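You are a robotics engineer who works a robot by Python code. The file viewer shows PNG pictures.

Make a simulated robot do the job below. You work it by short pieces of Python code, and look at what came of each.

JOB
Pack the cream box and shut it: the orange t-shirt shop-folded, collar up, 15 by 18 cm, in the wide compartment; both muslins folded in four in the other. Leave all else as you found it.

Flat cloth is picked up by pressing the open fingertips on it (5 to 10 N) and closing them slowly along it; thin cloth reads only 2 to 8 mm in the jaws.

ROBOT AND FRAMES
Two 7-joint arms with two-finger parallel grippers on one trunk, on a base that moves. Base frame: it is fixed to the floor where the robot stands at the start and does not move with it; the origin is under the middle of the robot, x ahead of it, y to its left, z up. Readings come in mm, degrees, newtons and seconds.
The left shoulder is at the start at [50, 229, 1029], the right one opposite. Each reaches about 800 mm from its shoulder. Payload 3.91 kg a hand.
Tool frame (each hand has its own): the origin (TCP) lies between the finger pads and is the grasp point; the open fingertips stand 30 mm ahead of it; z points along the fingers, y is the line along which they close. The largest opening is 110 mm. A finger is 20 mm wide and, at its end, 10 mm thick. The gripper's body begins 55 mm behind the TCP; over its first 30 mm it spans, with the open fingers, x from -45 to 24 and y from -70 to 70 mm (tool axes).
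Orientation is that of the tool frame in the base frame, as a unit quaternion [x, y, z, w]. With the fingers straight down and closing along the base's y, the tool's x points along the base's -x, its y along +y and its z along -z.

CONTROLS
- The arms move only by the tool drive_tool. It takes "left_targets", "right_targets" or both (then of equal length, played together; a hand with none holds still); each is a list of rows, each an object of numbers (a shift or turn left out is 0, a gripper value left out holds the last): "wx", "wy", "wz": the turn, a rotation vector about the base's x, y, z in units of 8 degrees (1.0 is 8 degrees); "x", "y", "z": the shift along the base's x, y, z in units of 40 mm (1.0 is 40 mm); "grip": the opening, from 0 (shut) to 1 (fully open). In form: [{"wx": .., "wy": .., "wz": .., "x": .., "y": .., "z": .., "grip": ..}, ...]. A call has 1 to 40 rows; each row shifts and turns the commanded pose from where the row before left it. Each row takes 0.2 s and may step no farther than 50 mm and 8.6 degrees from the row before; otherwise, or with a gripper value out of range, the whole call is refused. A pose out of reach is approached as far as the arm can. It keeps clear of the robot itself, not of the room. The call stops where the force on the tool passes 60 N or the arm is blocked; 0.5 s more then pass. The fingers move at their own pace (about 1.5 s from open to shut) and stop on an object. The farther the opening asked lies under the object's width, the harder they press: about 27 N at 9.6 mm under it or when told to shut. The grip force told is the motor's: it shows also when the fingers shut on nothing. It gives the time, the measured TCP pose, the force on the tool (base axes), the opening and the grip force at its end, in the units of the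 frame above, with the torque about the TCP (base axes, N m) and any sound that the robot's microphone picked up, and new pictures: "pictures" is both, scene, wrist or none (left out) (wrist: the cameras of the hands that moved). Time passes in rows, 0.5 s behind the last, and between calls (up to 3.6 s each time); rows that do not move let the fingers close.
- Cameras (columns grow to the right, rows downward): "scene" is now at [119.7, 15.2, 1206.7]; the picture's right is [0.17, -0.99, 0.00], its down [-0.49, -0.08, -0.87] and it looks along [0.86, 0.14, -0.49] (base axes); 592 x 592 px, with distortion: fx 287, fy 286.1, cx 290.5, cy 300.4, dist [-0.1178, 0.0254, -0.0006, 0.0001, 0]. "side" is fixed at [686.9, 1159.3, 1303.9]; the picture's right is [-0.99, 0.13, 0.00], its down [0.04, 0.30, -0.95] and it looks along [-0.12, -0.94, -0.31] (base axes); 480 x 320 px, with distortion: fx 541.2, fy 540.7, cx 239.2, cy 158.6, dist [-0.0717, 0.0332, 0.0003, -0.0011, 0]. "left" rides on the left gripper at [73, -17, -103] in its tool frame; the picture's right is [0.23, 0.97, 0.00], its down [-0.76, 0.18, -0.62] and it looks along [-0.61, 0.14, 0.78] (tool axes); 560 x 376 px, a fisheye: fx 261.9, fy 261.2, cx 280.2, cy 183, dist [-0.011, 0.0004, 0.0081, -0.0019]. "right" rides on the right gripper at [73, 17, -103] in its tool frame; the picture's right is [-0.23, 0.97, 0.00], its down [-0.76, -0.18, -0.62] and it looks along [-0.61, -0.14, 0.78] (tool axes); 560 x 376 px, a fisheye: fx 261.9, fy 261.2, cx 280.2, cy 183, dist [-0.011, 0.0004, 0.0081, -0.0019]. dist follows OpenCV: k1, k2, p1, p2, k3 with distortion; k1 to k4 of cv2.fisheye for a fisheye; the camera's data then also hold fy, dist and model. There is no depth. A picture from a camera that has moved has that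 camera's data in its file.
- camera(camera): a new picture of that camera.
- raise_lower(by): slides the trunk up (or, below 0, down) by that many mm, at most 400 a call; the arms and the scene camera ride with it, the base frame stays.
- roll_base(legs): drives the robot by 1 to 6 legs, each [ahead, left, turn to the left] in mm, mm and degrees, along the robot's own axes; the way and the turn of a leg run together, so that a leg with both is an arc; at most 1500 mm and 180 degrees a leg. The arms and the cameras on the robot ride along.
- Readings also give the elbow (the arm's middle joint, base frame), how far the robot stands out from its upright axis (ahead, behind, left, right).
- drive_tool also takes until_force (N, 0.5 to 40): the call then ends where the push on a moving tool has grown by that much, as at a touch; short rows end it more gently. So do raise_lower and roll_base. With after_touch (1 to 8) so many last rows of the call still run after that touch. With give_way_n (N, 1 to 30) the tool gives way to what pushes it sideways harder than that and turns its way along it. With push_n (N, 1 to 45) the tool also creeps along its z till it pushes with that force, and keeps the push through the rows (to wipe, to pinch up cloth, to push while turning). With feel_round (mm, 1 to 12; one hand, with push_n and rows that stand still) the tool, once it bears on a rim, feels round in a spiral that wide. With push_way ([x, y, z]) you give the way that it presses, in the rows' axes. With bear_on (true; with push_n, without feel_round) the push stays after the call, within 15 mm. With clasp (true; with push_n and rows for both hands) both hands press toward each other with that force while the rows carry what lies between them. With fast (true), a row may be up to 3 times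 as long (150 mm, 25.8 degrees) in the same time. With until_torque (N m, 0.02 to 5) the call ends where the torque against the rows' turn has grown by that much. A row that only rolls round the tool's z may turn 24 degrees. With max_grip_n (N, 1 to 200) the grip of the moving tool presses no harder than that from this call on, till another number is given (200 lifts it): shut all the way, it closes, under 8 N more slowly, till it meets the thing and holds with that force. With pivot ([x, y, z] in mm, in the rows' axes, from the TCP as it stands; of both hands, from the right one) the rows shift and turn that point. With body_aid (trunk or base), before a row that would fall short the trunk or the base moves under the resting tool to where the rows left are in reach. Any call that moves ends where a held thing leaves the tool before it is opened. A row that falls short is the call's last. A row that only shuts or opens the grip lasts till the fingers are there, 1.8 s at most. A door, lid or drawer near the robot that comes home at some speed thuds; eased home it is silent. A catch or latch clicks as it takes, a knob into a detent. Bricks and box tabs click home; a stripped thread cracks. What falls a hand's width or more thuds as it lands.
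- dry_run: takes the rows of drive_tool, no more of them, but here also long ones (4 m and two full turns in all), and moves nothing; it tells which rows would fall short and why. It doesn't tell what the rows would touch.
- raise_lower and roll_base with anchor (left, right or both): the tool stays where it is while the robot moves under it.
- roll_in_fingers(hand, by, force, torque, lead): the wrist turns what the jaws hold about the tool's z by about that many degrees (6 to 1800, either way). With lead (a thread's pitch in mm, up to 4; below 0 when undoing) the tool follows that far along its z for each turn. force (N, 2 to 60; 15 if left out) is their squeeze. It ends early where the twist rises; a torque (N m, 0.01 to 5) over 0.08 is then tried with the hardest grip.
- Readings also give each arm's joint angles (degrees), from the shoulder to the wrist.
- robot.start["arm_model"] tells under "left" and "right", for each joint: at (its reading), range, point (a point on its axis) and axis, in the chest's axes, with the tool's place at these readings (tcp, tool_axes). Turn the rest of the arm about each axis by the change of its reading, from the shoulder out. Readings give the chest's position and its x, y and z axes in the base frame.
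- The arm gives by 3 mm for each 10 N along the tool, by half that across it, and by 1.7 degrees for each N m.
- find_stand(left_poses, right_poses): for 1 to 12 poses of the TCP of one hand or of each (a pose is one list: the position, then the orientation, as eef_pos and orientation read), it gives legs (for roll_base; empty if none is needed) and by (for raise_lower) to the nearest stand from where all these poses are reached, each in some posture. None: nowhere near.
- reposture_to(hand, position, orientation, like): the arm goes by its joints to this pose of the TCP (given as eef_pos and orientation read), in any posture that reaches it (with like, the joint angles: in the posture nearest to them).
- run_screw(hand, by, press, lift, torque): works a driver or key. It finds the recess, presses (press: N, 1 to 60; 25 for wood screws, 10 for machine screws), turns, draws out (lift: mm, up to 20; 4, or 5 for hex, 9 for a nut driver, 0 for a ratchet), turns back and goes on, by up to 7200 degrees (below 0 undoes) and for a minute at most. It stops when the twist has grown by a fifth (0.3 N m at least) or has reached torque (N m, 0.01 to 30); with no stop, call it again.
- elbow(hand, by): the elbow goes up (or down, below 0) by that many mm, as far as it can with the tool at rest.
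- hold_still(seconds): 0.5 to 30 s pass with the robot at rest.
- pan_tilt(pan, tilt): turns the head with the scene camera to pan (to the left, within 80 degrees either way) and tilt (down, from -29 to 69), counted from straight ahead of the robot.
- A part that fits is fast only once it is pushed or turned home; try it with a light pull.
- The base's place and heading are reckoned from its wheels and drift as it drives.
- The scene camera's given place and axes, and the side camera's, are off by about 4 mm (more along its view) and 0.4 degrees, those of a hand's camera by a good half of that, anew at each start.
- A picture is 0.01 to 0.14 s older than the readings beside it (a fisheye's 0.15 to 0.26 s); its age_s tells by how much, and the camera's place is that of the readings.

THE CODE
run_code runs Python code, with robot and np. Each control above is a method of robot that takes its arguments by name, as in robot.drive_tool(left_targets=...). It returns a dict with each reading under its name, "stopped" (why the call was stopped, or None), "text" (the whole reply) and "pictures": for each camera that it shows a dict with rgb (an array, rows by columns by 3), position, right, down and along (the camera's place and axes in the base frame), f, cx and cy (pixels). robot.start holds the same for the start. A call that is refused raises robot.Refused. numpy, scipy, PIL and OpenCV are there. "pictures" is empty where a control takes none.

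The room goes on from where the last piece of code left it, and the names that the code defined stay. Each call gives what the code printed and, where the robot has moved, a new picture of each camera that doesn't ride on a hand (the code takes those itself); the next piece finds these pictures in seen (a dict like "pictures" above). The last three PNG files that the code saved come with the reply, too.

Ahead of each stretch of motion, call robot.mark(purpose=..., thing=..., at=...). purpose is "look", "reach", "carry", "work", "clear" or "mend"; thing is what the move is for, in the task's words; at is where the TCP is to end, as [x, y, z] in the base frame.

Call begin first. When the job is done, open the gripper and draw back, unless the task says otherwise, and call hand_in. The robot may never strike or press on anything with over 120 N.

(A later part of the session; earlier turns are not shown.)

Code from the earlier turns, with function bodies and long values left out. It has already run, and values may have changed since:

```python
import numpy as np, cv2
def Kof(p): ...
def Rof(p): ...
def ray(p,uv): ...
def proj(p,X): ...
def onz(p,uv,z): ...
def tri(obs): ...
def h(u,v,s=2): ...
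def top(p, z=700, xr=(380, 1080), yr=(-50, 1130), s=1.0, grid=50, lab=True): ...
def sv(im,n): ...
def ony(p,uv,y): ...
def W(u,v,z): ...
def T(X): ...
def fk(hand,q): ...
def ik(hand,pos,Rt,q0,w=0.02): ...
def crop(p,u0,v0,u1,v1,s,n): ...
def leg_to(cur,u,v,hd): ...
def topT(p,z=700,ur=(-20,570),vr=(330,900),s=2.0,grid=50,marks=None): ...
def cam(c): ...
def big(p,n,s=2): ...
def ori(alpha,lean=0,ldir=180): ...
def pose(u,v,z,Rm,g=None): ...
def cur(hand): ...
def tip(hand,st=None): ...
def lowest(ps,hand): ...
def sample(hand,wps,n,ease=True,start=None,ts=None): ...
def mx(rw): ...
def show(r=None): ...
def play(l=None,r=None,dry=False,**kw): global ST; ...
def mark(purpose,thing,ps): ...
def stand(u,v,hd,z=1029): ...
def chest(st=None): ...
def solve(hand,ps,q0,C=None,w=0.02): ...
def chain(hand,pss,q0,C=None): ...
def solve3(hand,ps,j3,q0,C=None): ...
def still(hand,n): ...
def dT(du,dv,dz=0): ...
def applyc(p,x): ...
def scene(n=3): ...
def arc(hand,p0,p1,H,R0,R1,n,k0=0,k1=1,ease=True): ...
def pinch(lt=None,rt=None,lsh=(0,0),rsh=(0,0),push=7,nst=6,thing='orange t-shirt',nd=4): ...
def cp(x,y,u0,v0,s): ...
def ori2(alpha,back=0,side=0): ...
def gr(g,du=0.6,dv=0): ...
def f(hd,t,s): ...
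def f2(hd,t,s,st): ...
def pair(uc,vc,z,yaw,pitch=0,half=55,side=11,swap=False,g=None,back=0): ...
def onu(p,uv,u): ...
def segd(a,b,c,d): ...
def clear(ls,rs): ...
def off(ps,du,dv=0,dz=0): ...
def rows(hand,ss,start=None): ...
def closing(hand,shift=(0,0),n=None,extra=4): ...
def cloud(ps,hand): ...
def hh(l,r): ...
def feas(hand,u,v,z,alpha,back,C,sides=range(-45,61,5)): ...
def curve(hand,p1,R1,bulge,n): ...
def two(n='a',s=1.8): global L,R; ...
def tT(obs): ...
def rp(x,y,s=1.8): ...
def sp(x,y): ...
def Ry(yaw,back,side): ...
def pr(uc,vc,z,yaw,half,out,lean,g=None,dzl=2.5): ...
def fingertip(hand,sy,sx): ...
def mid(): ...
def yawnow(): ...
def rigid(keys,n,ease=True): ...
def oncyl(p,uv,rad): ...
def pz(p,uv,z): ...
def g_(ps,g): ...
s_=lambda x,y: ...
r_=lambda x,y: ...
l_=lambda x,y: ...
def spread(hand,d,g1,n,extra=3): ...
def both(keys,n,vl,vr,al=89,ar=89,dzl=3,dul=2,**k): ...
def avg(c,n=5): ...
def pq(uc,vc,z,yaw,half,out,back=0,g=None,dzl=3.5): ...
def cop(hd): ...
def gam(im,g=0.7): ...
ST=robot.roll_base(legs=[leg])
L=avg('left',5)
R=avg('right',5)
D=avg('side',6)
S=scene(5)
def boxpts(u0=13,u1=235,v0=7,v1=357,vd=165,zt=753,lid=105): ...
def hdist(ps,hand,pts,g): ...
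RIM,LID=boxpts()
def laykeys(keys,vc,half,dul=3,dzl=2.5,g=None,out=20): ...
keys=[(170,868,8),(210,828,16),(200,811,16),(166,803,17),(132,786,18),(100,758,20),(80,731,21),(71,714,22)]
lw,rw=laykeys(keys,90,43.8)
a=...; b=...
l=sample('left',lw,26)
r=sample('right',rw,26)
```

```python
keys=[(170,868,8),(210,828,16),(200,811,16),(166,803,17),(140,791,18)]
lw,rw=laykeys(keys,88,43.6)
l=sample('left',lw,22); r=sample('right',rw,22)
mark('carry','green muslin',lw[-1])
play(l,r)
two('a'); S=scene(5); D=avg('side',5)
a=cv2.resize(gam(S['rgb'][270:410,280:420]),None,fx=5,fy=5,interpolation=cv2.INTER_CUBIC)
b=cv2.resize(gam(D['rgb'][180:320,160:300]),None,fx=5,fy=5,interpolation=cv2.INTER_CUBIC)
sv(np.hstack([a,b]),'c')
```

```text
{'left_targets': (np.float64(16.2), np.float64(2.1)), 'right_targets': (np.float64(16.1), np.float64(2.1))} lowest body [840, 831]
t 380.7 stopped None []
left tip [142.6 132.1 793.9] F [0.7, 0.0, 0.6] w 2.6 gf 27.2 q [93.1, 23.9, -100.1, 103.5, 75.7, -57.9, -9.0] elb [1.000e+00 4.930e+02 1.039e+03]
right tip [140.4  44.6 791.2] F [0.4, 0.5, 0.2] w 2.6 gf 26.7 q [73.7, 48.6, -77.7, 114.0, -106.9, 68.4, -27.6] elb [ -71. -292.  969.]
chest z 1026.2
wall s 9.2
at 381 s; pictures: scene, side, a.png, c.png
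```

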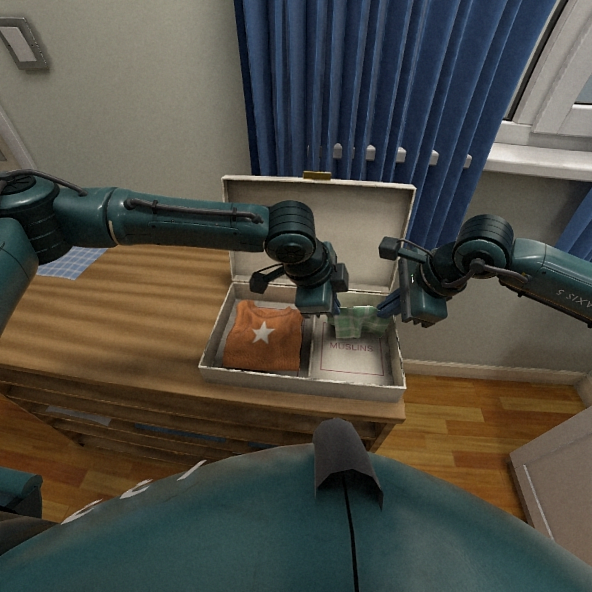

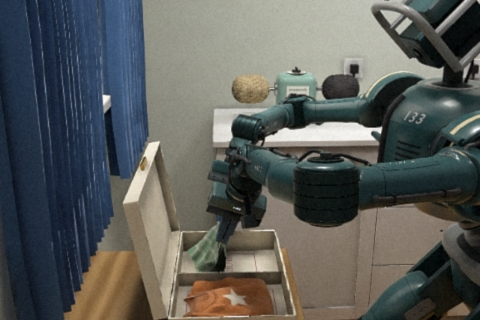

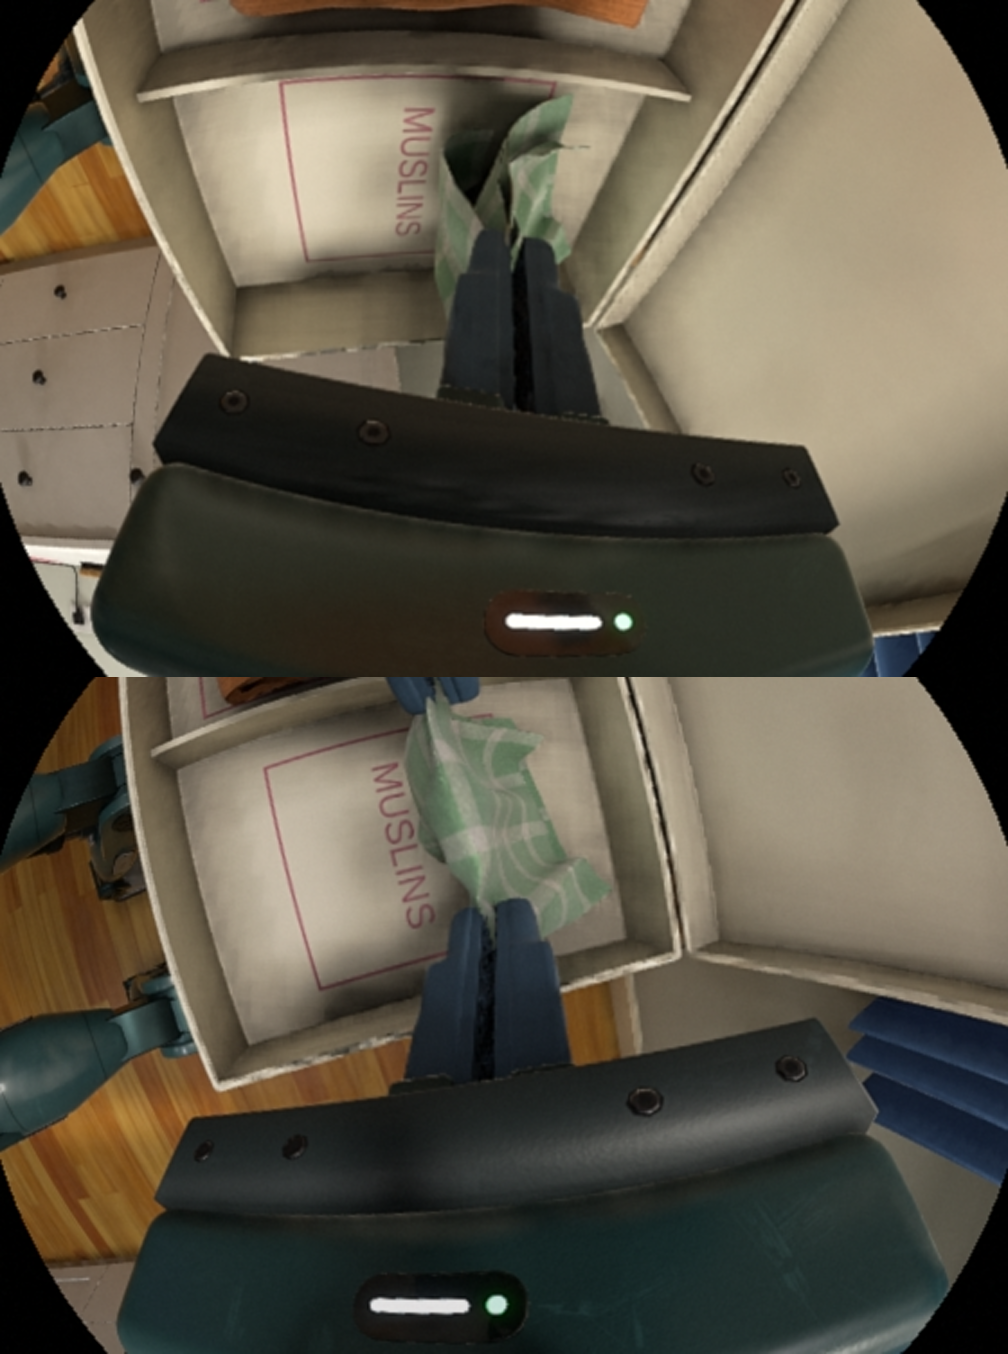

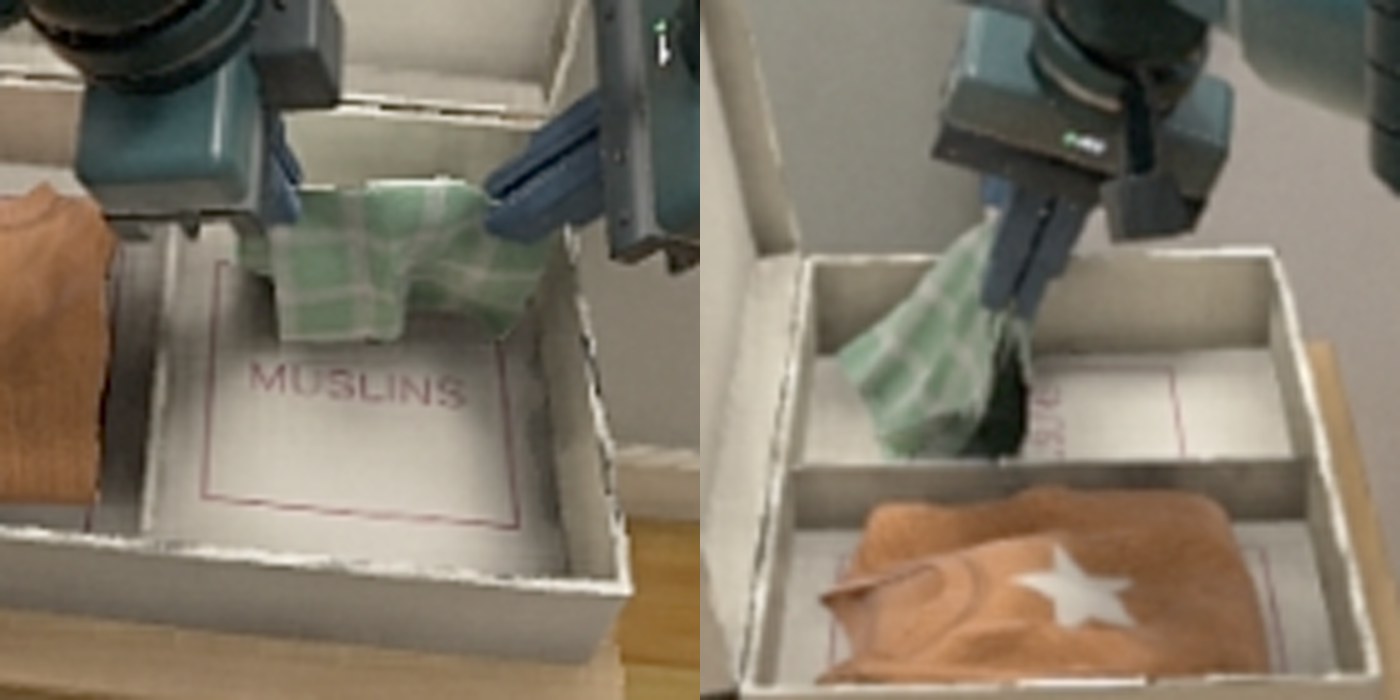

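```python
L=avg('left',8)
sv(cv2.resize(gam(L['rgb'][35:165,220:350],0.55),None,fx=8,fy=8,interpolation=cv2.INTER_CUBIC),'b')
print(pz(L,h(492,130,1.8),705),pz(L,h(570,96,1.8),705))
```

```text
[161.4 116.9 705. ] [194.8 139.9 705. ]
at 381 s; pictures: b.png
```

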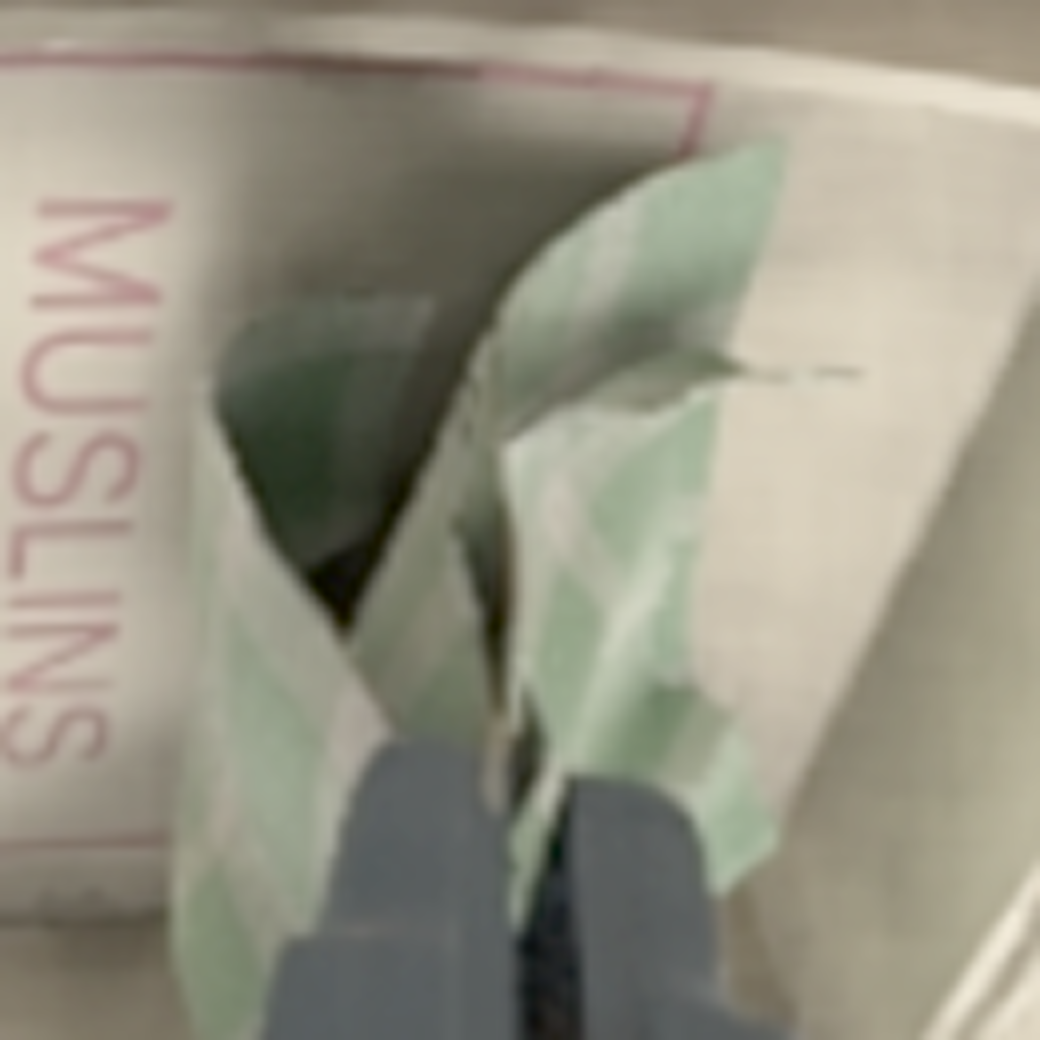

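```python
keys=[(115,774,19),(92,752,20),(74,729,21),(65,713,21)]
lw,rw=laykeys(keys,88,43.6)
print(hdist(lw[-1],'left',RIM,3),hdist(rw[-1],'right',RIM,3))
l=sample('left',lw,12); r=sample('right',rw,12)
mark('carry','green muslin',lw[-1])
play(l,r)
two('a'); S=scene(5); D=avg('side',5)
a=cv2.resize(gam(S['rgb'][270:410,280:420]),None,fx=5,fy=5,interpolation=cv2.INTER_CUBIC)
b=cv2.resize(gam(D['rgb'][180:320,160:300]),None,fx=5,fy=5,interpolation=cv2.INTER_CUBIC)
sv(np.hstack([a,b]),'c')
```

```text
('fing', 6) ('fing', 6)
{'left_targets': (np.float64(14.6), np.float64(0.5)), 'right_targets': (np.float64(14.7), np.float64(0.5))} lowest body [757, 748]
t 383.6 stopped None []
left tip [ 68.2 130.7 717.3] F [-0.1, 0.0, 5.3] w 2.7 gf 27.0 q [83.4, 24.5, -106.5, 116.9, 50.2, -58.5, 11.0] elb [ -2. 497. 988.]
right tip [ 65.1  45.  715. ] F [0.9, 0.3, 5.4] w 2.7 gf 26.7 q [61.0, 54.4, -83.6, 127.9, -128.8, 61.4, -16.1] elb [-111. -313.  933.]
chest z 1026.4
wall s 7.2
at 384 s; pictures: scene, side, a.png, c.png
```

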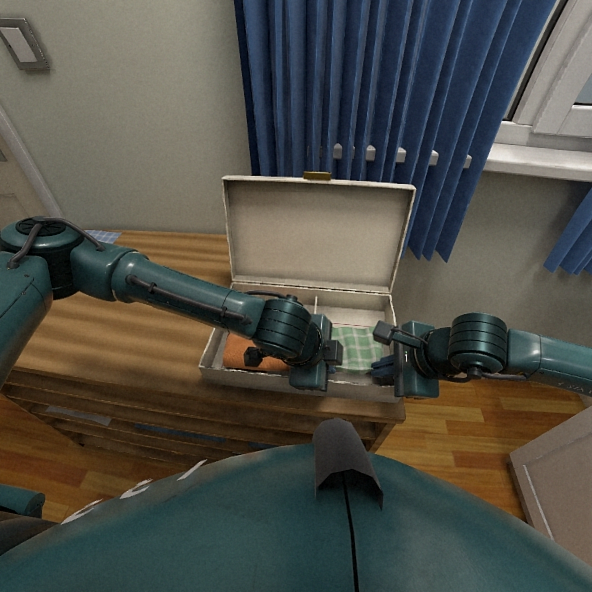

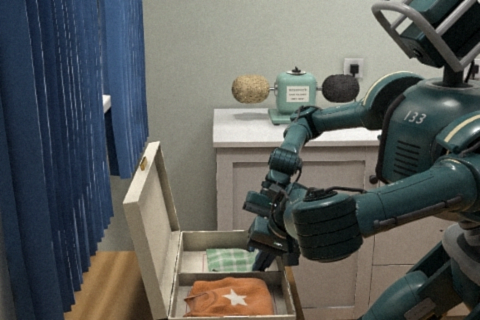

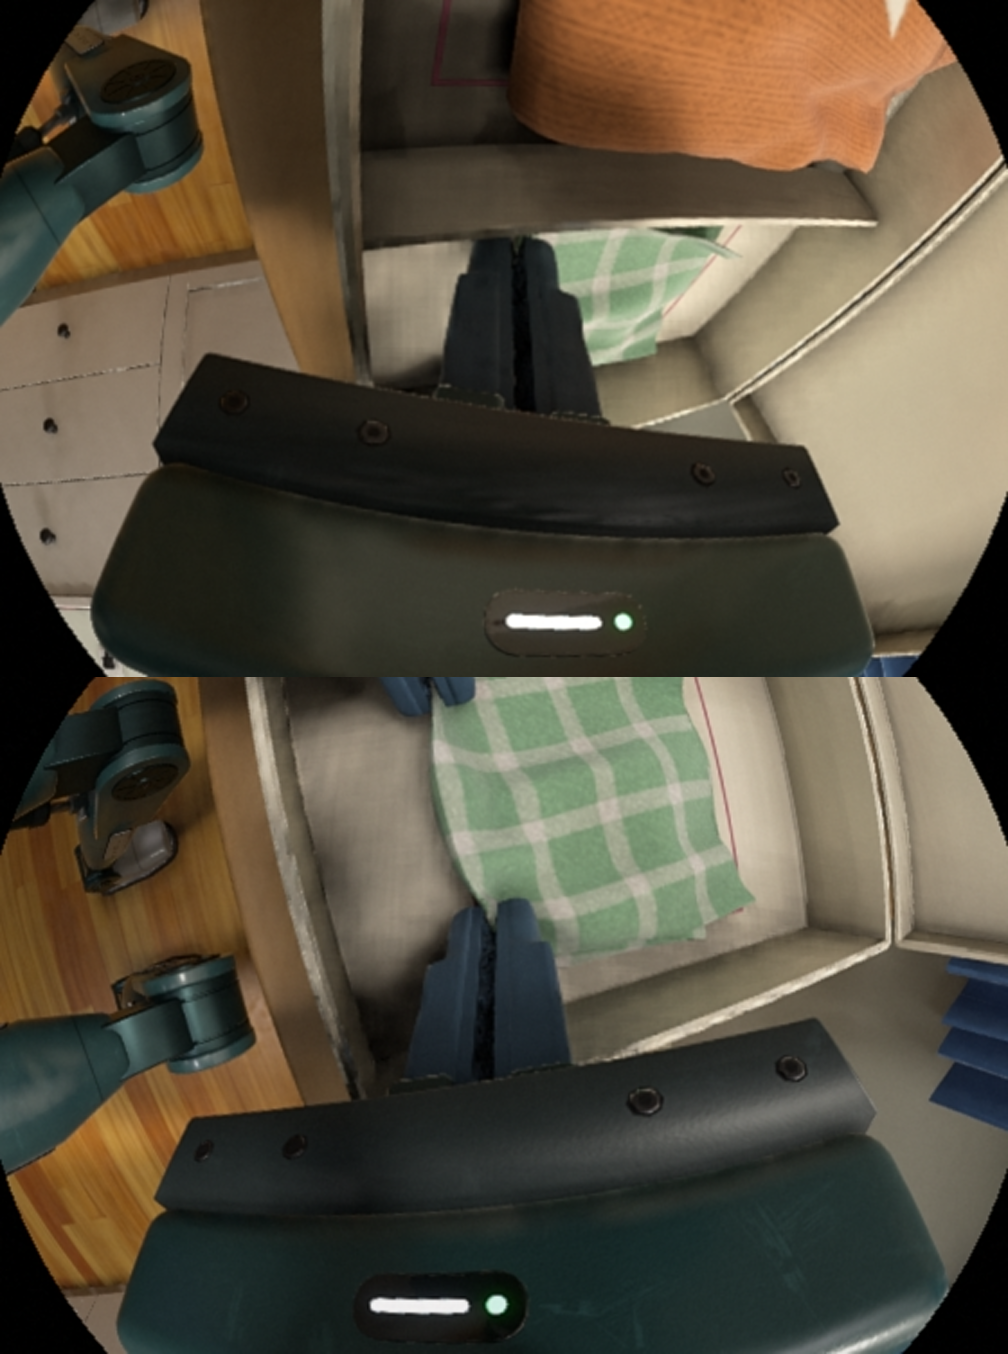

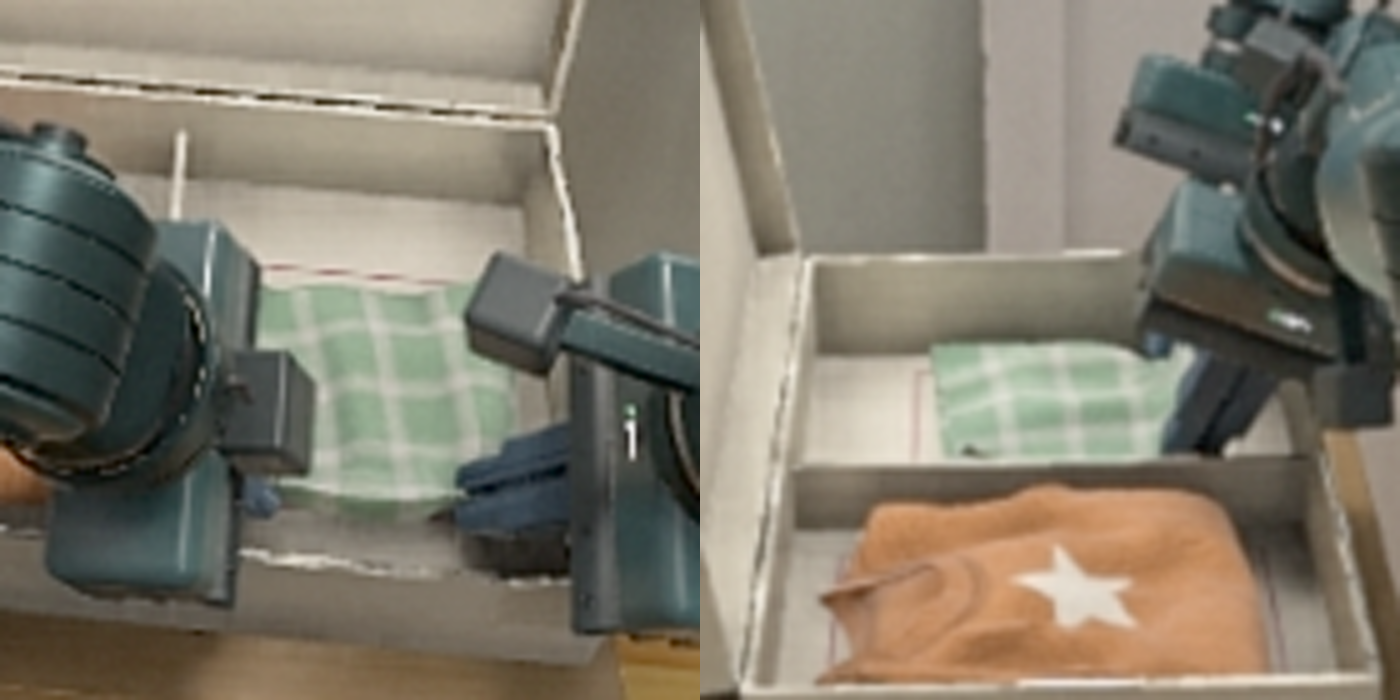

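```python
print(ST['left_moment'],ST['right_moment'])
lw,rw=laykeys([(65,719,21),(61,722,21),(57,738,20),(55,775,14),(60,830,5)],88,43.6)
gs=[10,19,20,20,20]
lw=[g_(p,g) for p,g in zip(lw,gs)]; rw=[g_(p,g) for p,g in zip(rw,gs)]
for a,b,g in zip(lw,rw,gs): print(hdist(a,'left',RIM,g),hdist(b,'right',RIM,g))
ts=[.15,.36,.55,.76,1]
l=sample('left',lw,14,ease=False,ts=ts); r=sample('right',rw,14,ease=False,ts=ts)
mark('clear','green muslin',lw[-1])
play(l,r)
two('a'); R=avg('right',5); L=avg('left',5)
a=topT(R,706,(-10,260),(-20,200),3,20); b=topT(L,709,(-10,260),(-20,200),3,20)
sv(np.hstack([b,a]),'b')
```

```text
[0.03, 0.05, -0.02] [-0.02, 0.0, 0.0]
('fing', 8) ('fing', 8)
('fing', 8) ('fing', 8)
('fing', 14) ('fing', 10)
('ftip', 31) ('ftip', 27)
('ftip', 80) ('ftip', 77)
{'left_targets': (np.float64(18.4), np.float64(2.7)), 'right_targets': (np.float64(18.4), np.float64(2.7))} lowest body [761, 752]
t 387.0 stopped None []
left tip [ 62.3 132.3 830.7] F [0.2, 0.0, 0.2] w 19.4 gf 0.1 q [95.4, 26.2, -94.0, 111.5, 90.8, -66.2, -5.4] elb [  -4.  505. 1052.]
right tip [ 59.6  44.2 827.9] F [0.0, -0.1, 0.1] w 19.4 gf 0.0 q [77.3, 51.2, -73.8, 122.2, -91.2, 79.1, -21.0] elb [ -77. -303.  986.]
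chest z 1026.5
wall s 3.8
at 387 s; pictures: scene, side, a.png, b.png
```

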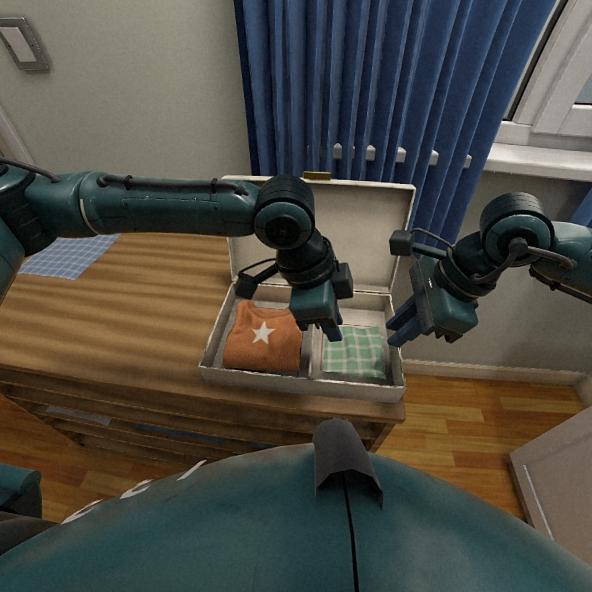

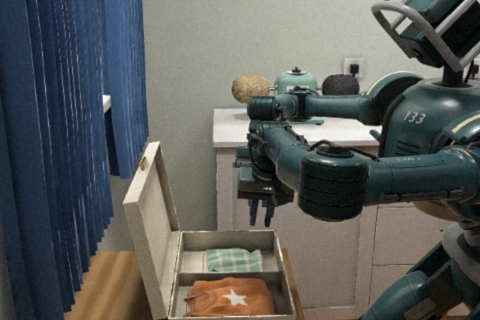

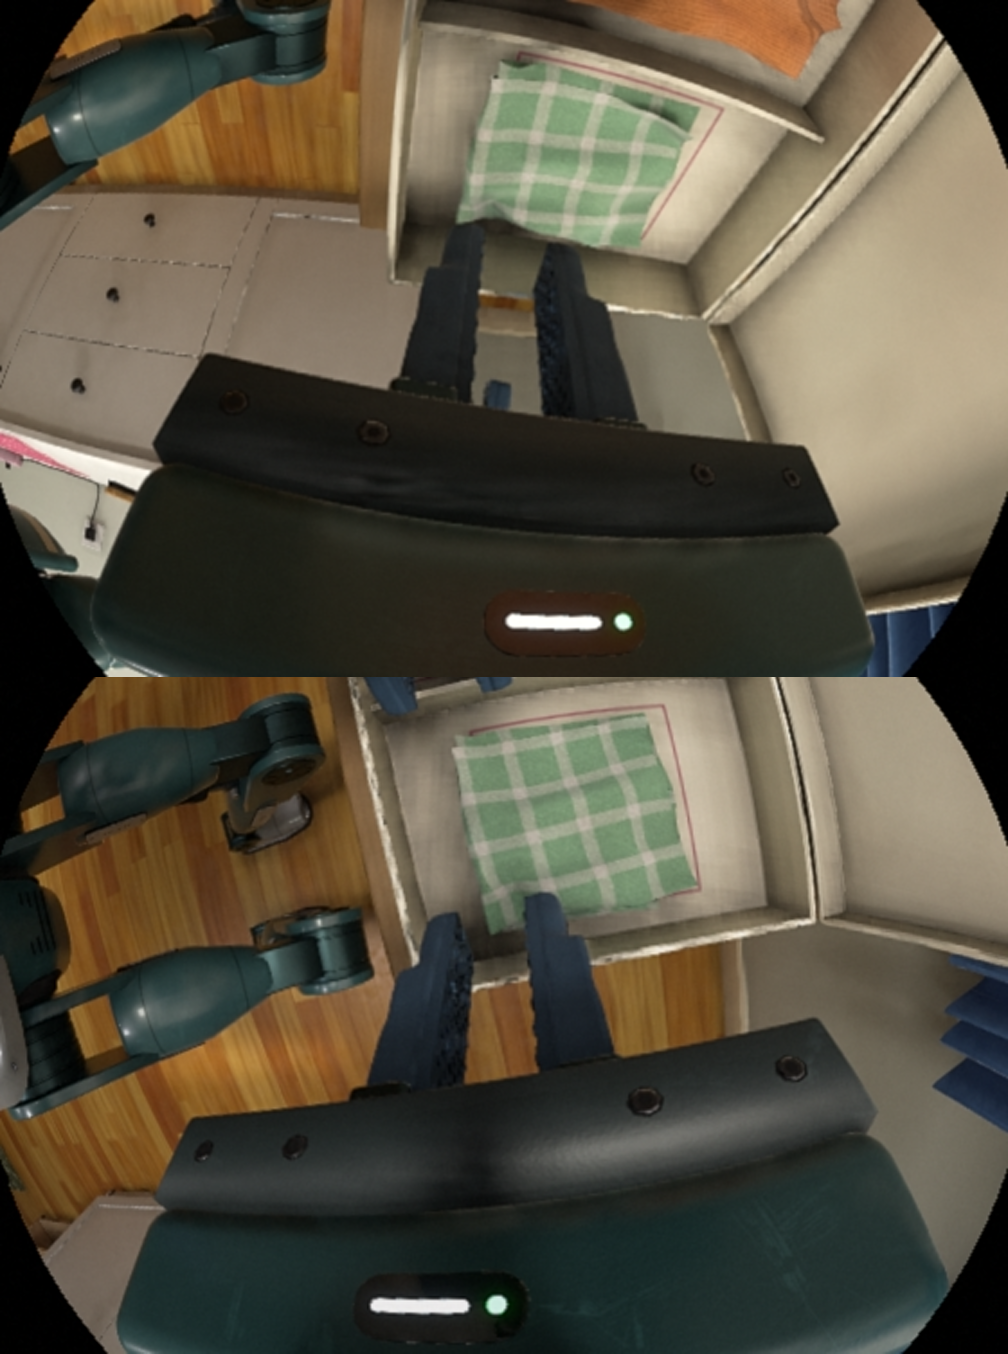

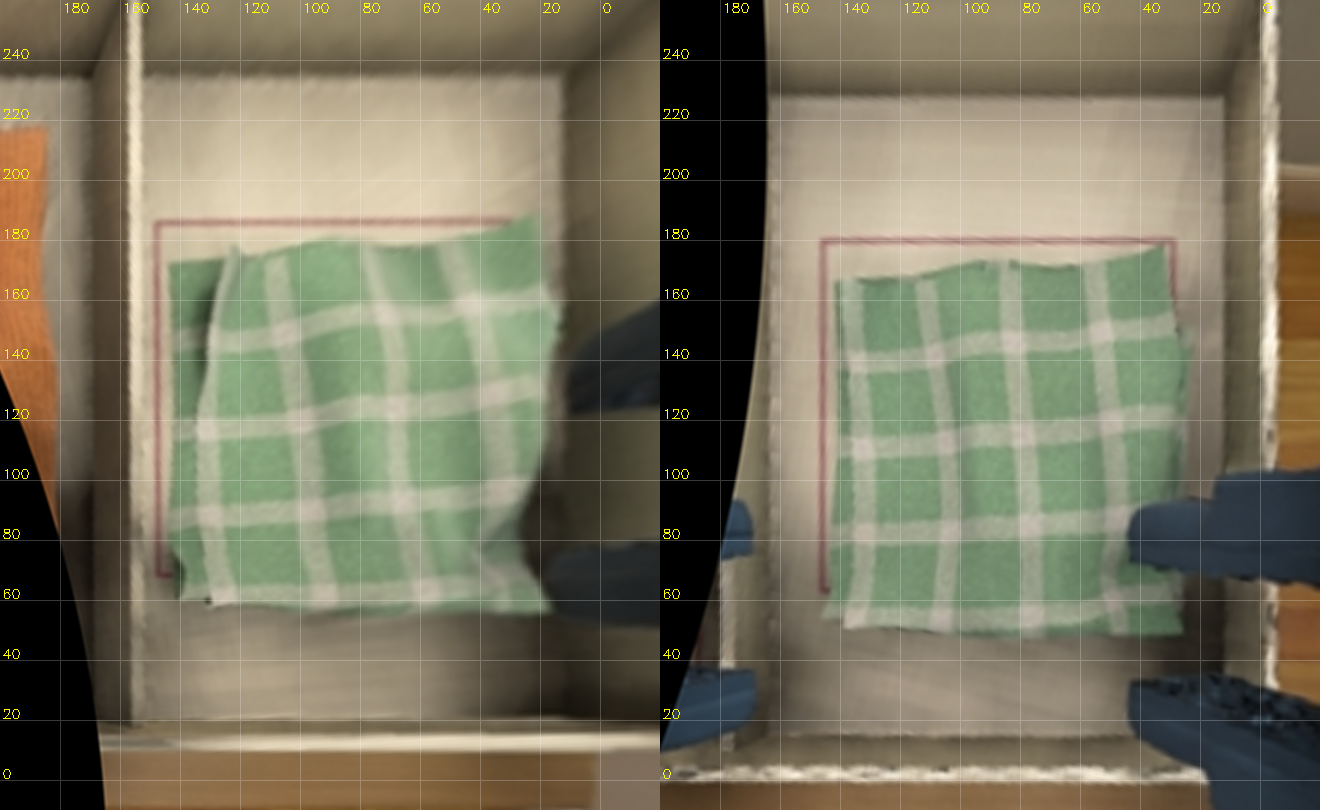

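```python
L=avg('left',8); R=avg('right',8); D=avg('side',8); S=scene(8)
sv(cv2.resize(gam(L['rgb'][15:150,240:410],0.8),None,fx=7,fy=7,interpolation=cv2.INTER_CUBIC),'a')
a=cv2.resize(gam(S['rgb'][310:390,310:400]),None,fx=8,fy=8,interpolation=cv2.INTER_CUBIC)
b=cv2.resize(gam(D['rgb'][220:300,190:280]),None,fx=8,fy=8,interpolation=cv2.INTER_CUBIC)
sv(np.hstack([a,b]),'c')
# heights of grid crossings: match left/right top views
def cr(l,r): 
    pl=W(260-l[1]/3,200-l[0]/3,709); pr=W(260-r[1]/3,200-(r[0]-660)/3,706)
    return tT([(L,proj(L,pl[None])[0]),(R,proj(R,pr[None])[0])])
for l,r in [((285,333),(935,355)),((385,313),(1015,342)),((472,305),(1105,335)),((302,423),(945,440)),((397,405),(1025,432)),((492,395),(1110,425)),((313,513),(950,528)),((403,505),(1030,525)),((207,430),(862,445)),((213,515),(865,533)),((235,247),(852,280)),((157,222),(822,240)),((535,217),(1165,243))]: cr(l,r)
```

```text
[142.7 108.1 714.2] [[-3.2, -0.7], [3.0, -1.3]]
[144.9  81.8 721.9] [[-3.3, -0.7], [3.2, -1.4]]
[147.7  53.5 720.7] [[-3.3, -0.6], [3.5, -1.5]]
[113.8 104.2 716.5] [[-2.4, -0.3], [2.2, -0.9]]
[116.1  78.5 722.6] [[-3.2, -0.4], [3.1, -1.3]]
[117.8  52.1 726. ] [[-3.1, -0.4], [3.2, -1.3]]
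[ 84.9 102.1 718.6] [[-1.9, -0.2], [1.8, -0.7]]
[ 86.   76.6 722.6] [[-2.3, -0.2], [2.2, -0.9]]
[113.2 132.  711.5] [[-2.6, -0.4], [2.2, -1.0]]
[ 84.6 130.7 712.9] [[-3.1, -0.3], [2.6, -1.1]]
[162.1 131.9 727.3] [[-3.4, -0.9], [3.0, -1.4]]
[182.8 146.9 707.9] [[-3.2, -0.9], [2.7, -1.4]]
[175.9  34.4 721.1] [[-2.4, -0.6], [2.7, -1.1]]
at 387 s; pictures: a.png, c.png
```

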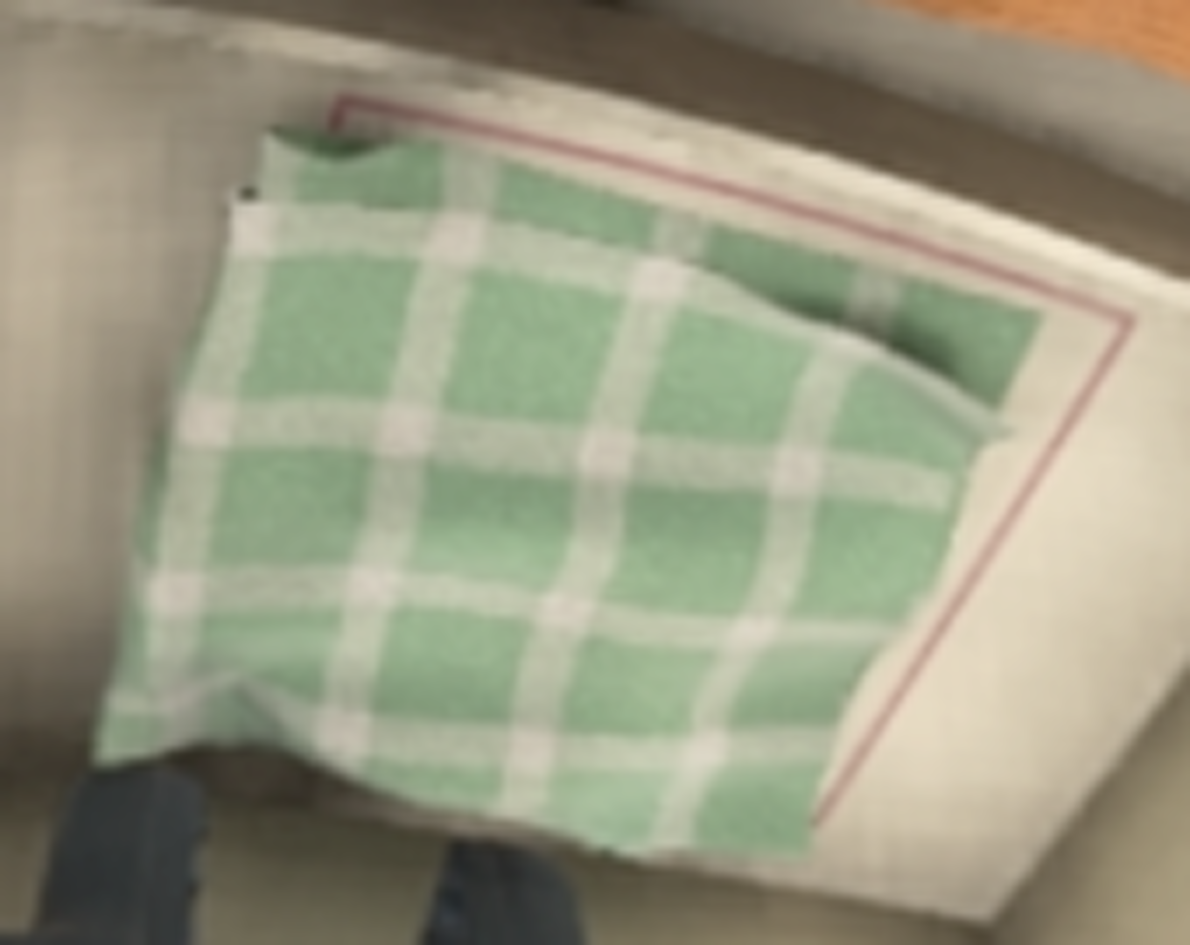

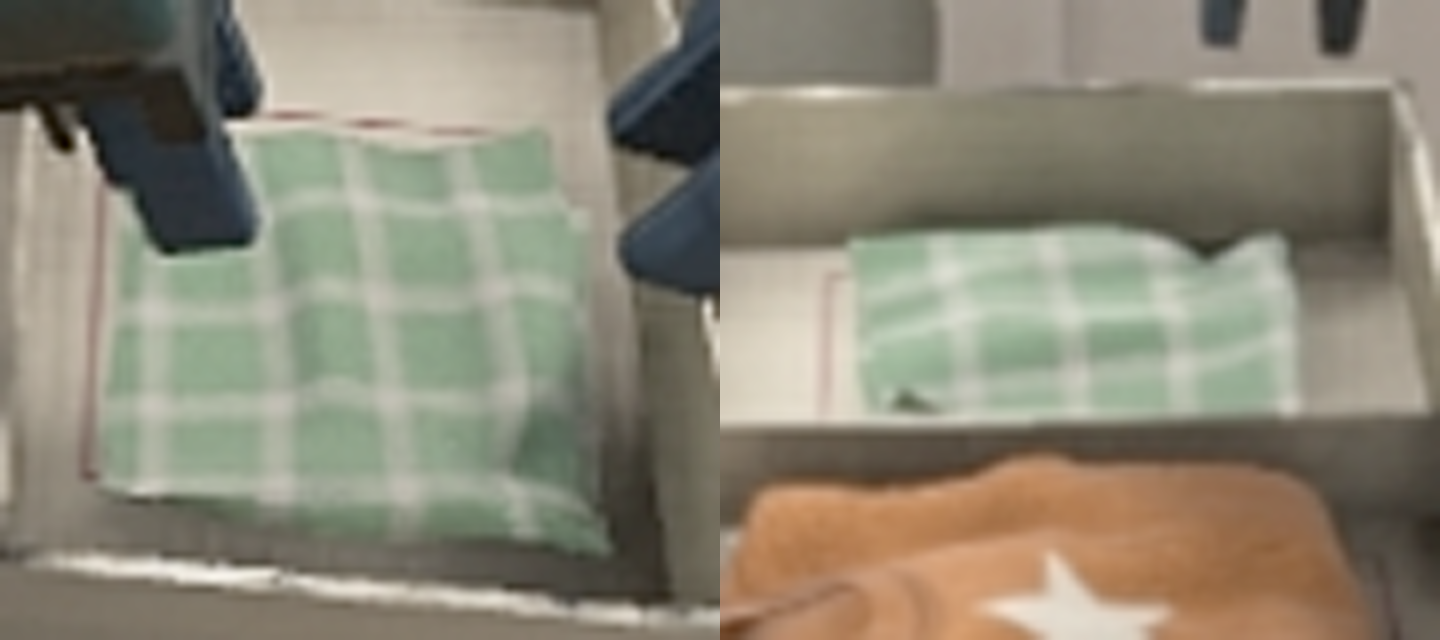

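```python
print(ST['robot x, y, heading'],T([*ST['robot x, y, heading'][:2],0]))
leg=leg_to(ST['robot x, y, heading'],-332,925,0); print(leg)
robot.mark(purpose='reach',thing='blue muslin',at=[round(float(a),1) for a in np.array(ST['left_eef_pos'])+dT(4,925-157,0)])
ST=robot.roll_base(legs=[leg]); show(); print(ST['robot x, y, heading'],T([*ST['robot x, y, heading'][:2],0]))
two('a'); S=scene(5)
sv(topT(S,701,(-20,540),(650,1100),2),'c')
```

```text
[106.2, 194.4, -5.1] [-337.64208538  155.8782287     0.        ]
[6.9844503727072835, 769.1111430422587, -0.20000000000000107]
t 394.1 stopped None []
left tip [ 67.6 894.3 830.3] F [0.5, 0.2, 0.4] w 19.4 gf 0.1 q [95.4, 26.1, -94.0, 111.5, 90.7, -66.2, -5.3] elb [   5. 1267. 1052.]
right tip [ 63.6 806.4 828.2] F [0.5, 0.1, 0.2] w 19.4 gf 0.0 q [77.3, 51.2, -73.8, 122.3, -91.2, 79.1, -21.0] elb [-77. 461. 986.]
chest z 1026.5
[181.8, 954.4, -5.2] [-332.56694465  919.61221573    0.        ]
at 394 s; pictures: scene, side, a.png, c.png
```

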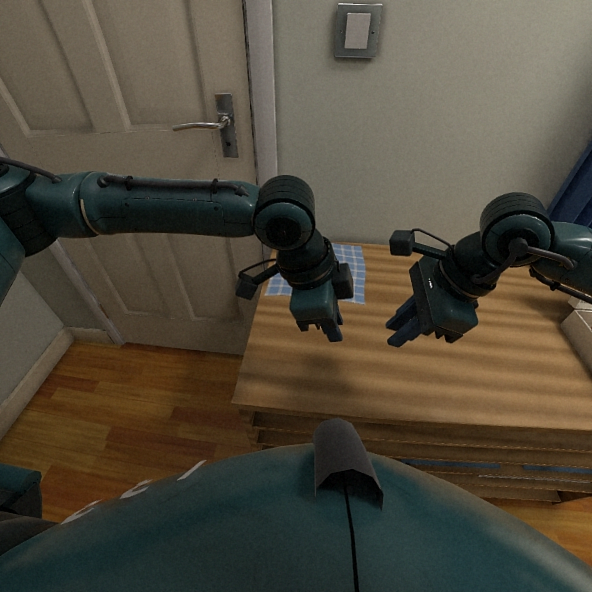

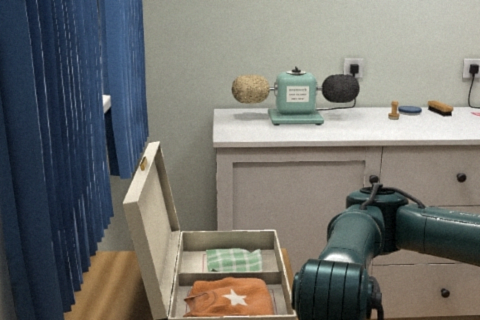

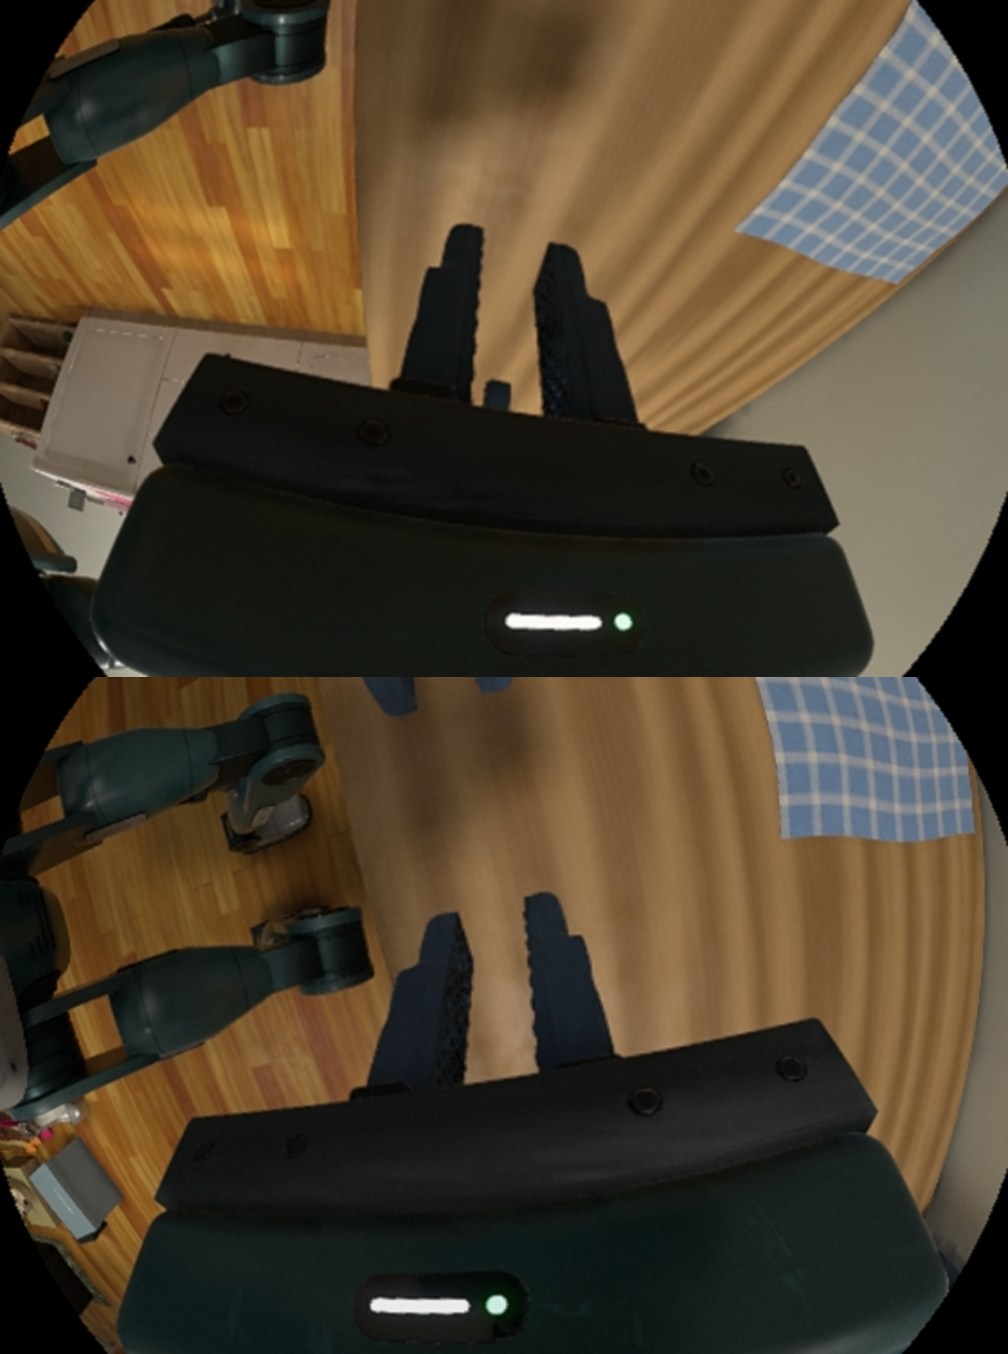

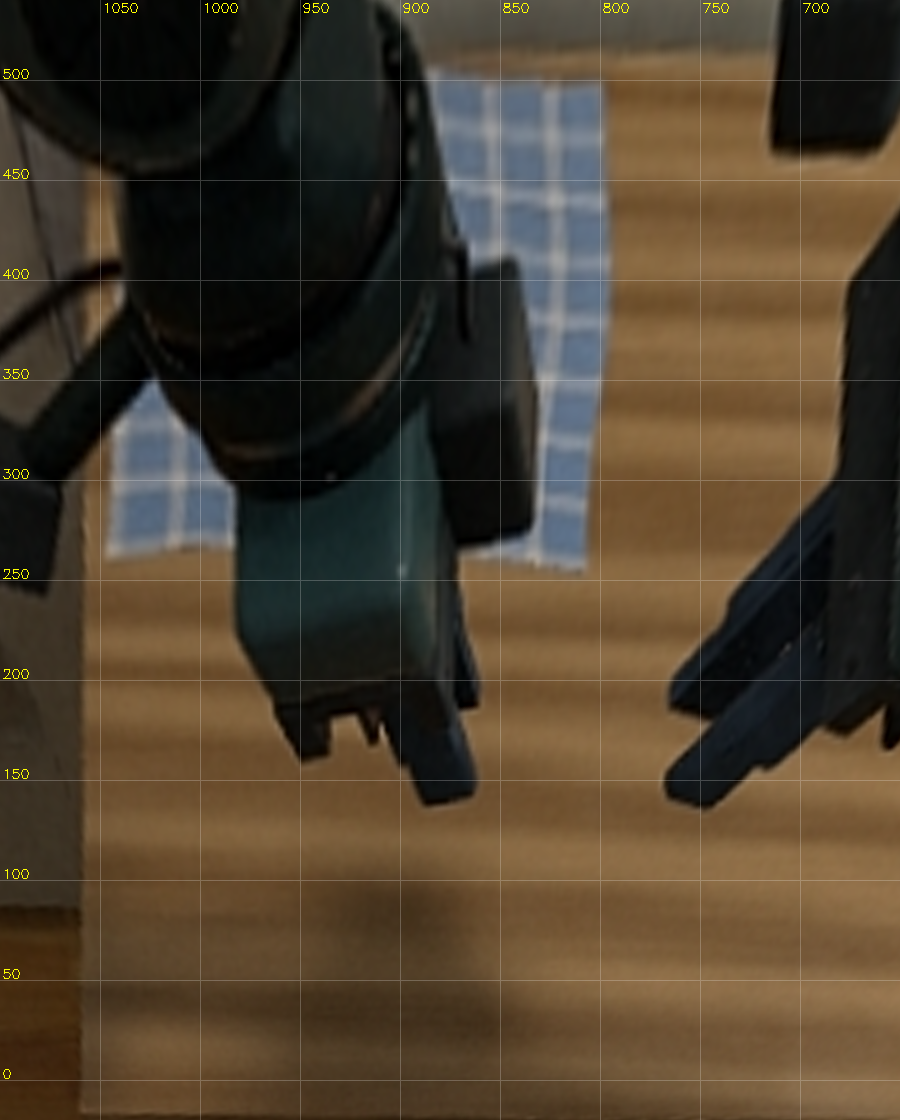

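```python
print(pz(R,rp(782,838),699),pz(R,rp(975,832),699),pz(L,h(737,231,1.8),702.5))
lt=pose(300,1022,713,ori2(90,8,0),19.4); rt=pose(296,832,710,ori2(90,8,0),19.4)
lw=[pose(230,985,790,ori2(90,8,8)),pose(295,1020,735,ori2(90,8,0)),lt]; rw=[pose(228,822,788,ori2(90,8,-8)),pose(291,832,732,ori2(90,8,0)),rt]
l=sample('left',lw,13); r=sample('right',rw,13)
play(l,r,dry=True); clear(lw,rw); print([round(hh(a,b)) for a,b in zip(l,r)])
```

```text
[255.4 814.1 699. ] [497.5 807.  699. ] [264.7 813.3 702.5]
{'left_targets': (np.float64(35.1), np.float64(2.7)), 'right_targets': (np.float64(32.1), np.float64(2.7))} lowest body [787, 784]
every row is in reach
[ 93.  23. -98.  78.  92. -73. -35.] 0 [ 82.  27. -82.  81. -99.  82. -38.] 0 fore-L/hand-R 222.0 hand-L/fore-R 222.0 fore/fore 224.0 up 458.0 458.0
[  87.   12. -101.   52.   90.  -73.  -49.] 0 [  80.   11.  -87.   52. -104.   79.  -48.] 0 fore-L/hand-R 188.0 hand-L/fore-R 188.0 fore/fore 188.0 up 436.0 442.0
[  85.   11. -102.   48.   90.  -71.  -51.] 0 [  79.    9.  -87.   48. -104.   77.  -50.] 0 fore-L/hand-R 190.0 hand-L/fore-R 190.0 fore/fore 190.0 up 433.0 439.0
[18, 20, 22, 24, 27, 30, 32, 31, 29, 27, 25, 26, 27]
at 394 s; pictures: scene, side
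```

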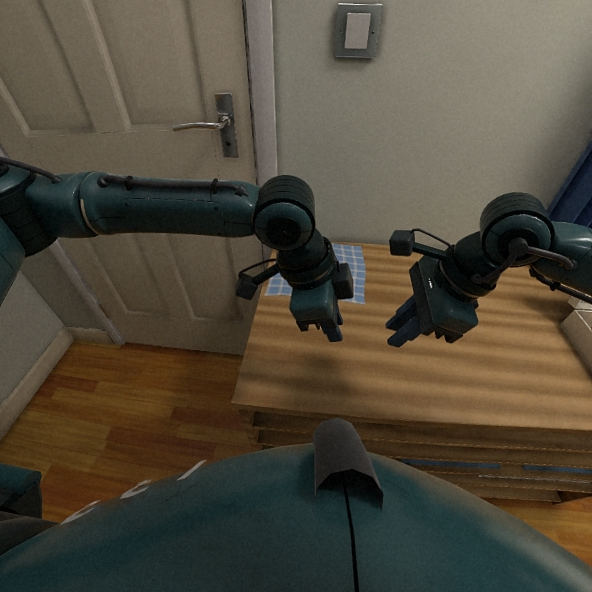

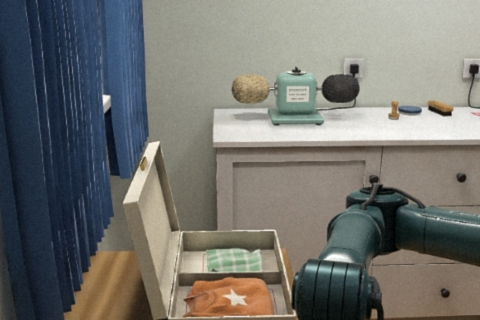

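```python
lt=pose(303,1027,712,ori2(90,6,0),19.4); rt=pose(297,837,709,ori2(90,6,0),19.4)
lw=[pose(232,990,790,ori2(90,6,8)),pose(298,1025,735,ori2(90,6,0)),lt]; rw=[pose(228,826,788,ori2(90,6,-8)),pose(292,837,732,ori2(90,6,0)),rt]
l=sample('left',lw,13); r=sample('right',rw,13)
mark('reach','blue muslin',lt)
play(l,r)
two('a')
a=topT(R,699.5,(220,520),(780,1080),2,20); b=topT(L,703,(220,520),(780,1080),2,20)
sv(np.hstack([b,a]),'b')
```

```text
{'left_targets': (np.float64(35.8), np.float64(2.8)), 'right_targets': (np.float64(32.5), np.float64(2.7))} lowest body [789, 786]
t 397.2 stopped None []
left tip [ 302.5 1026.2  712.3] F [0.0, 0.1, 0.6] w 19.4 gf 0.1 q [84.6, 8.8, -101.6, 43.2, 91.9, -72.7, -54.7] elb [  26. 1176.  993.]
right tip [296.4 836.5 709. ] F [-0.5, 0.6, 0.6] w 19.4 gf 0.2 q [78.3, 6.3, -85.7, 42.3, -103.4, 78.6, -53.4] elb [ 23. 676. 965.]
chest z 1026.4
wall s 0.8
at 397 s; pictures: scene, side, a.png, b.png
```

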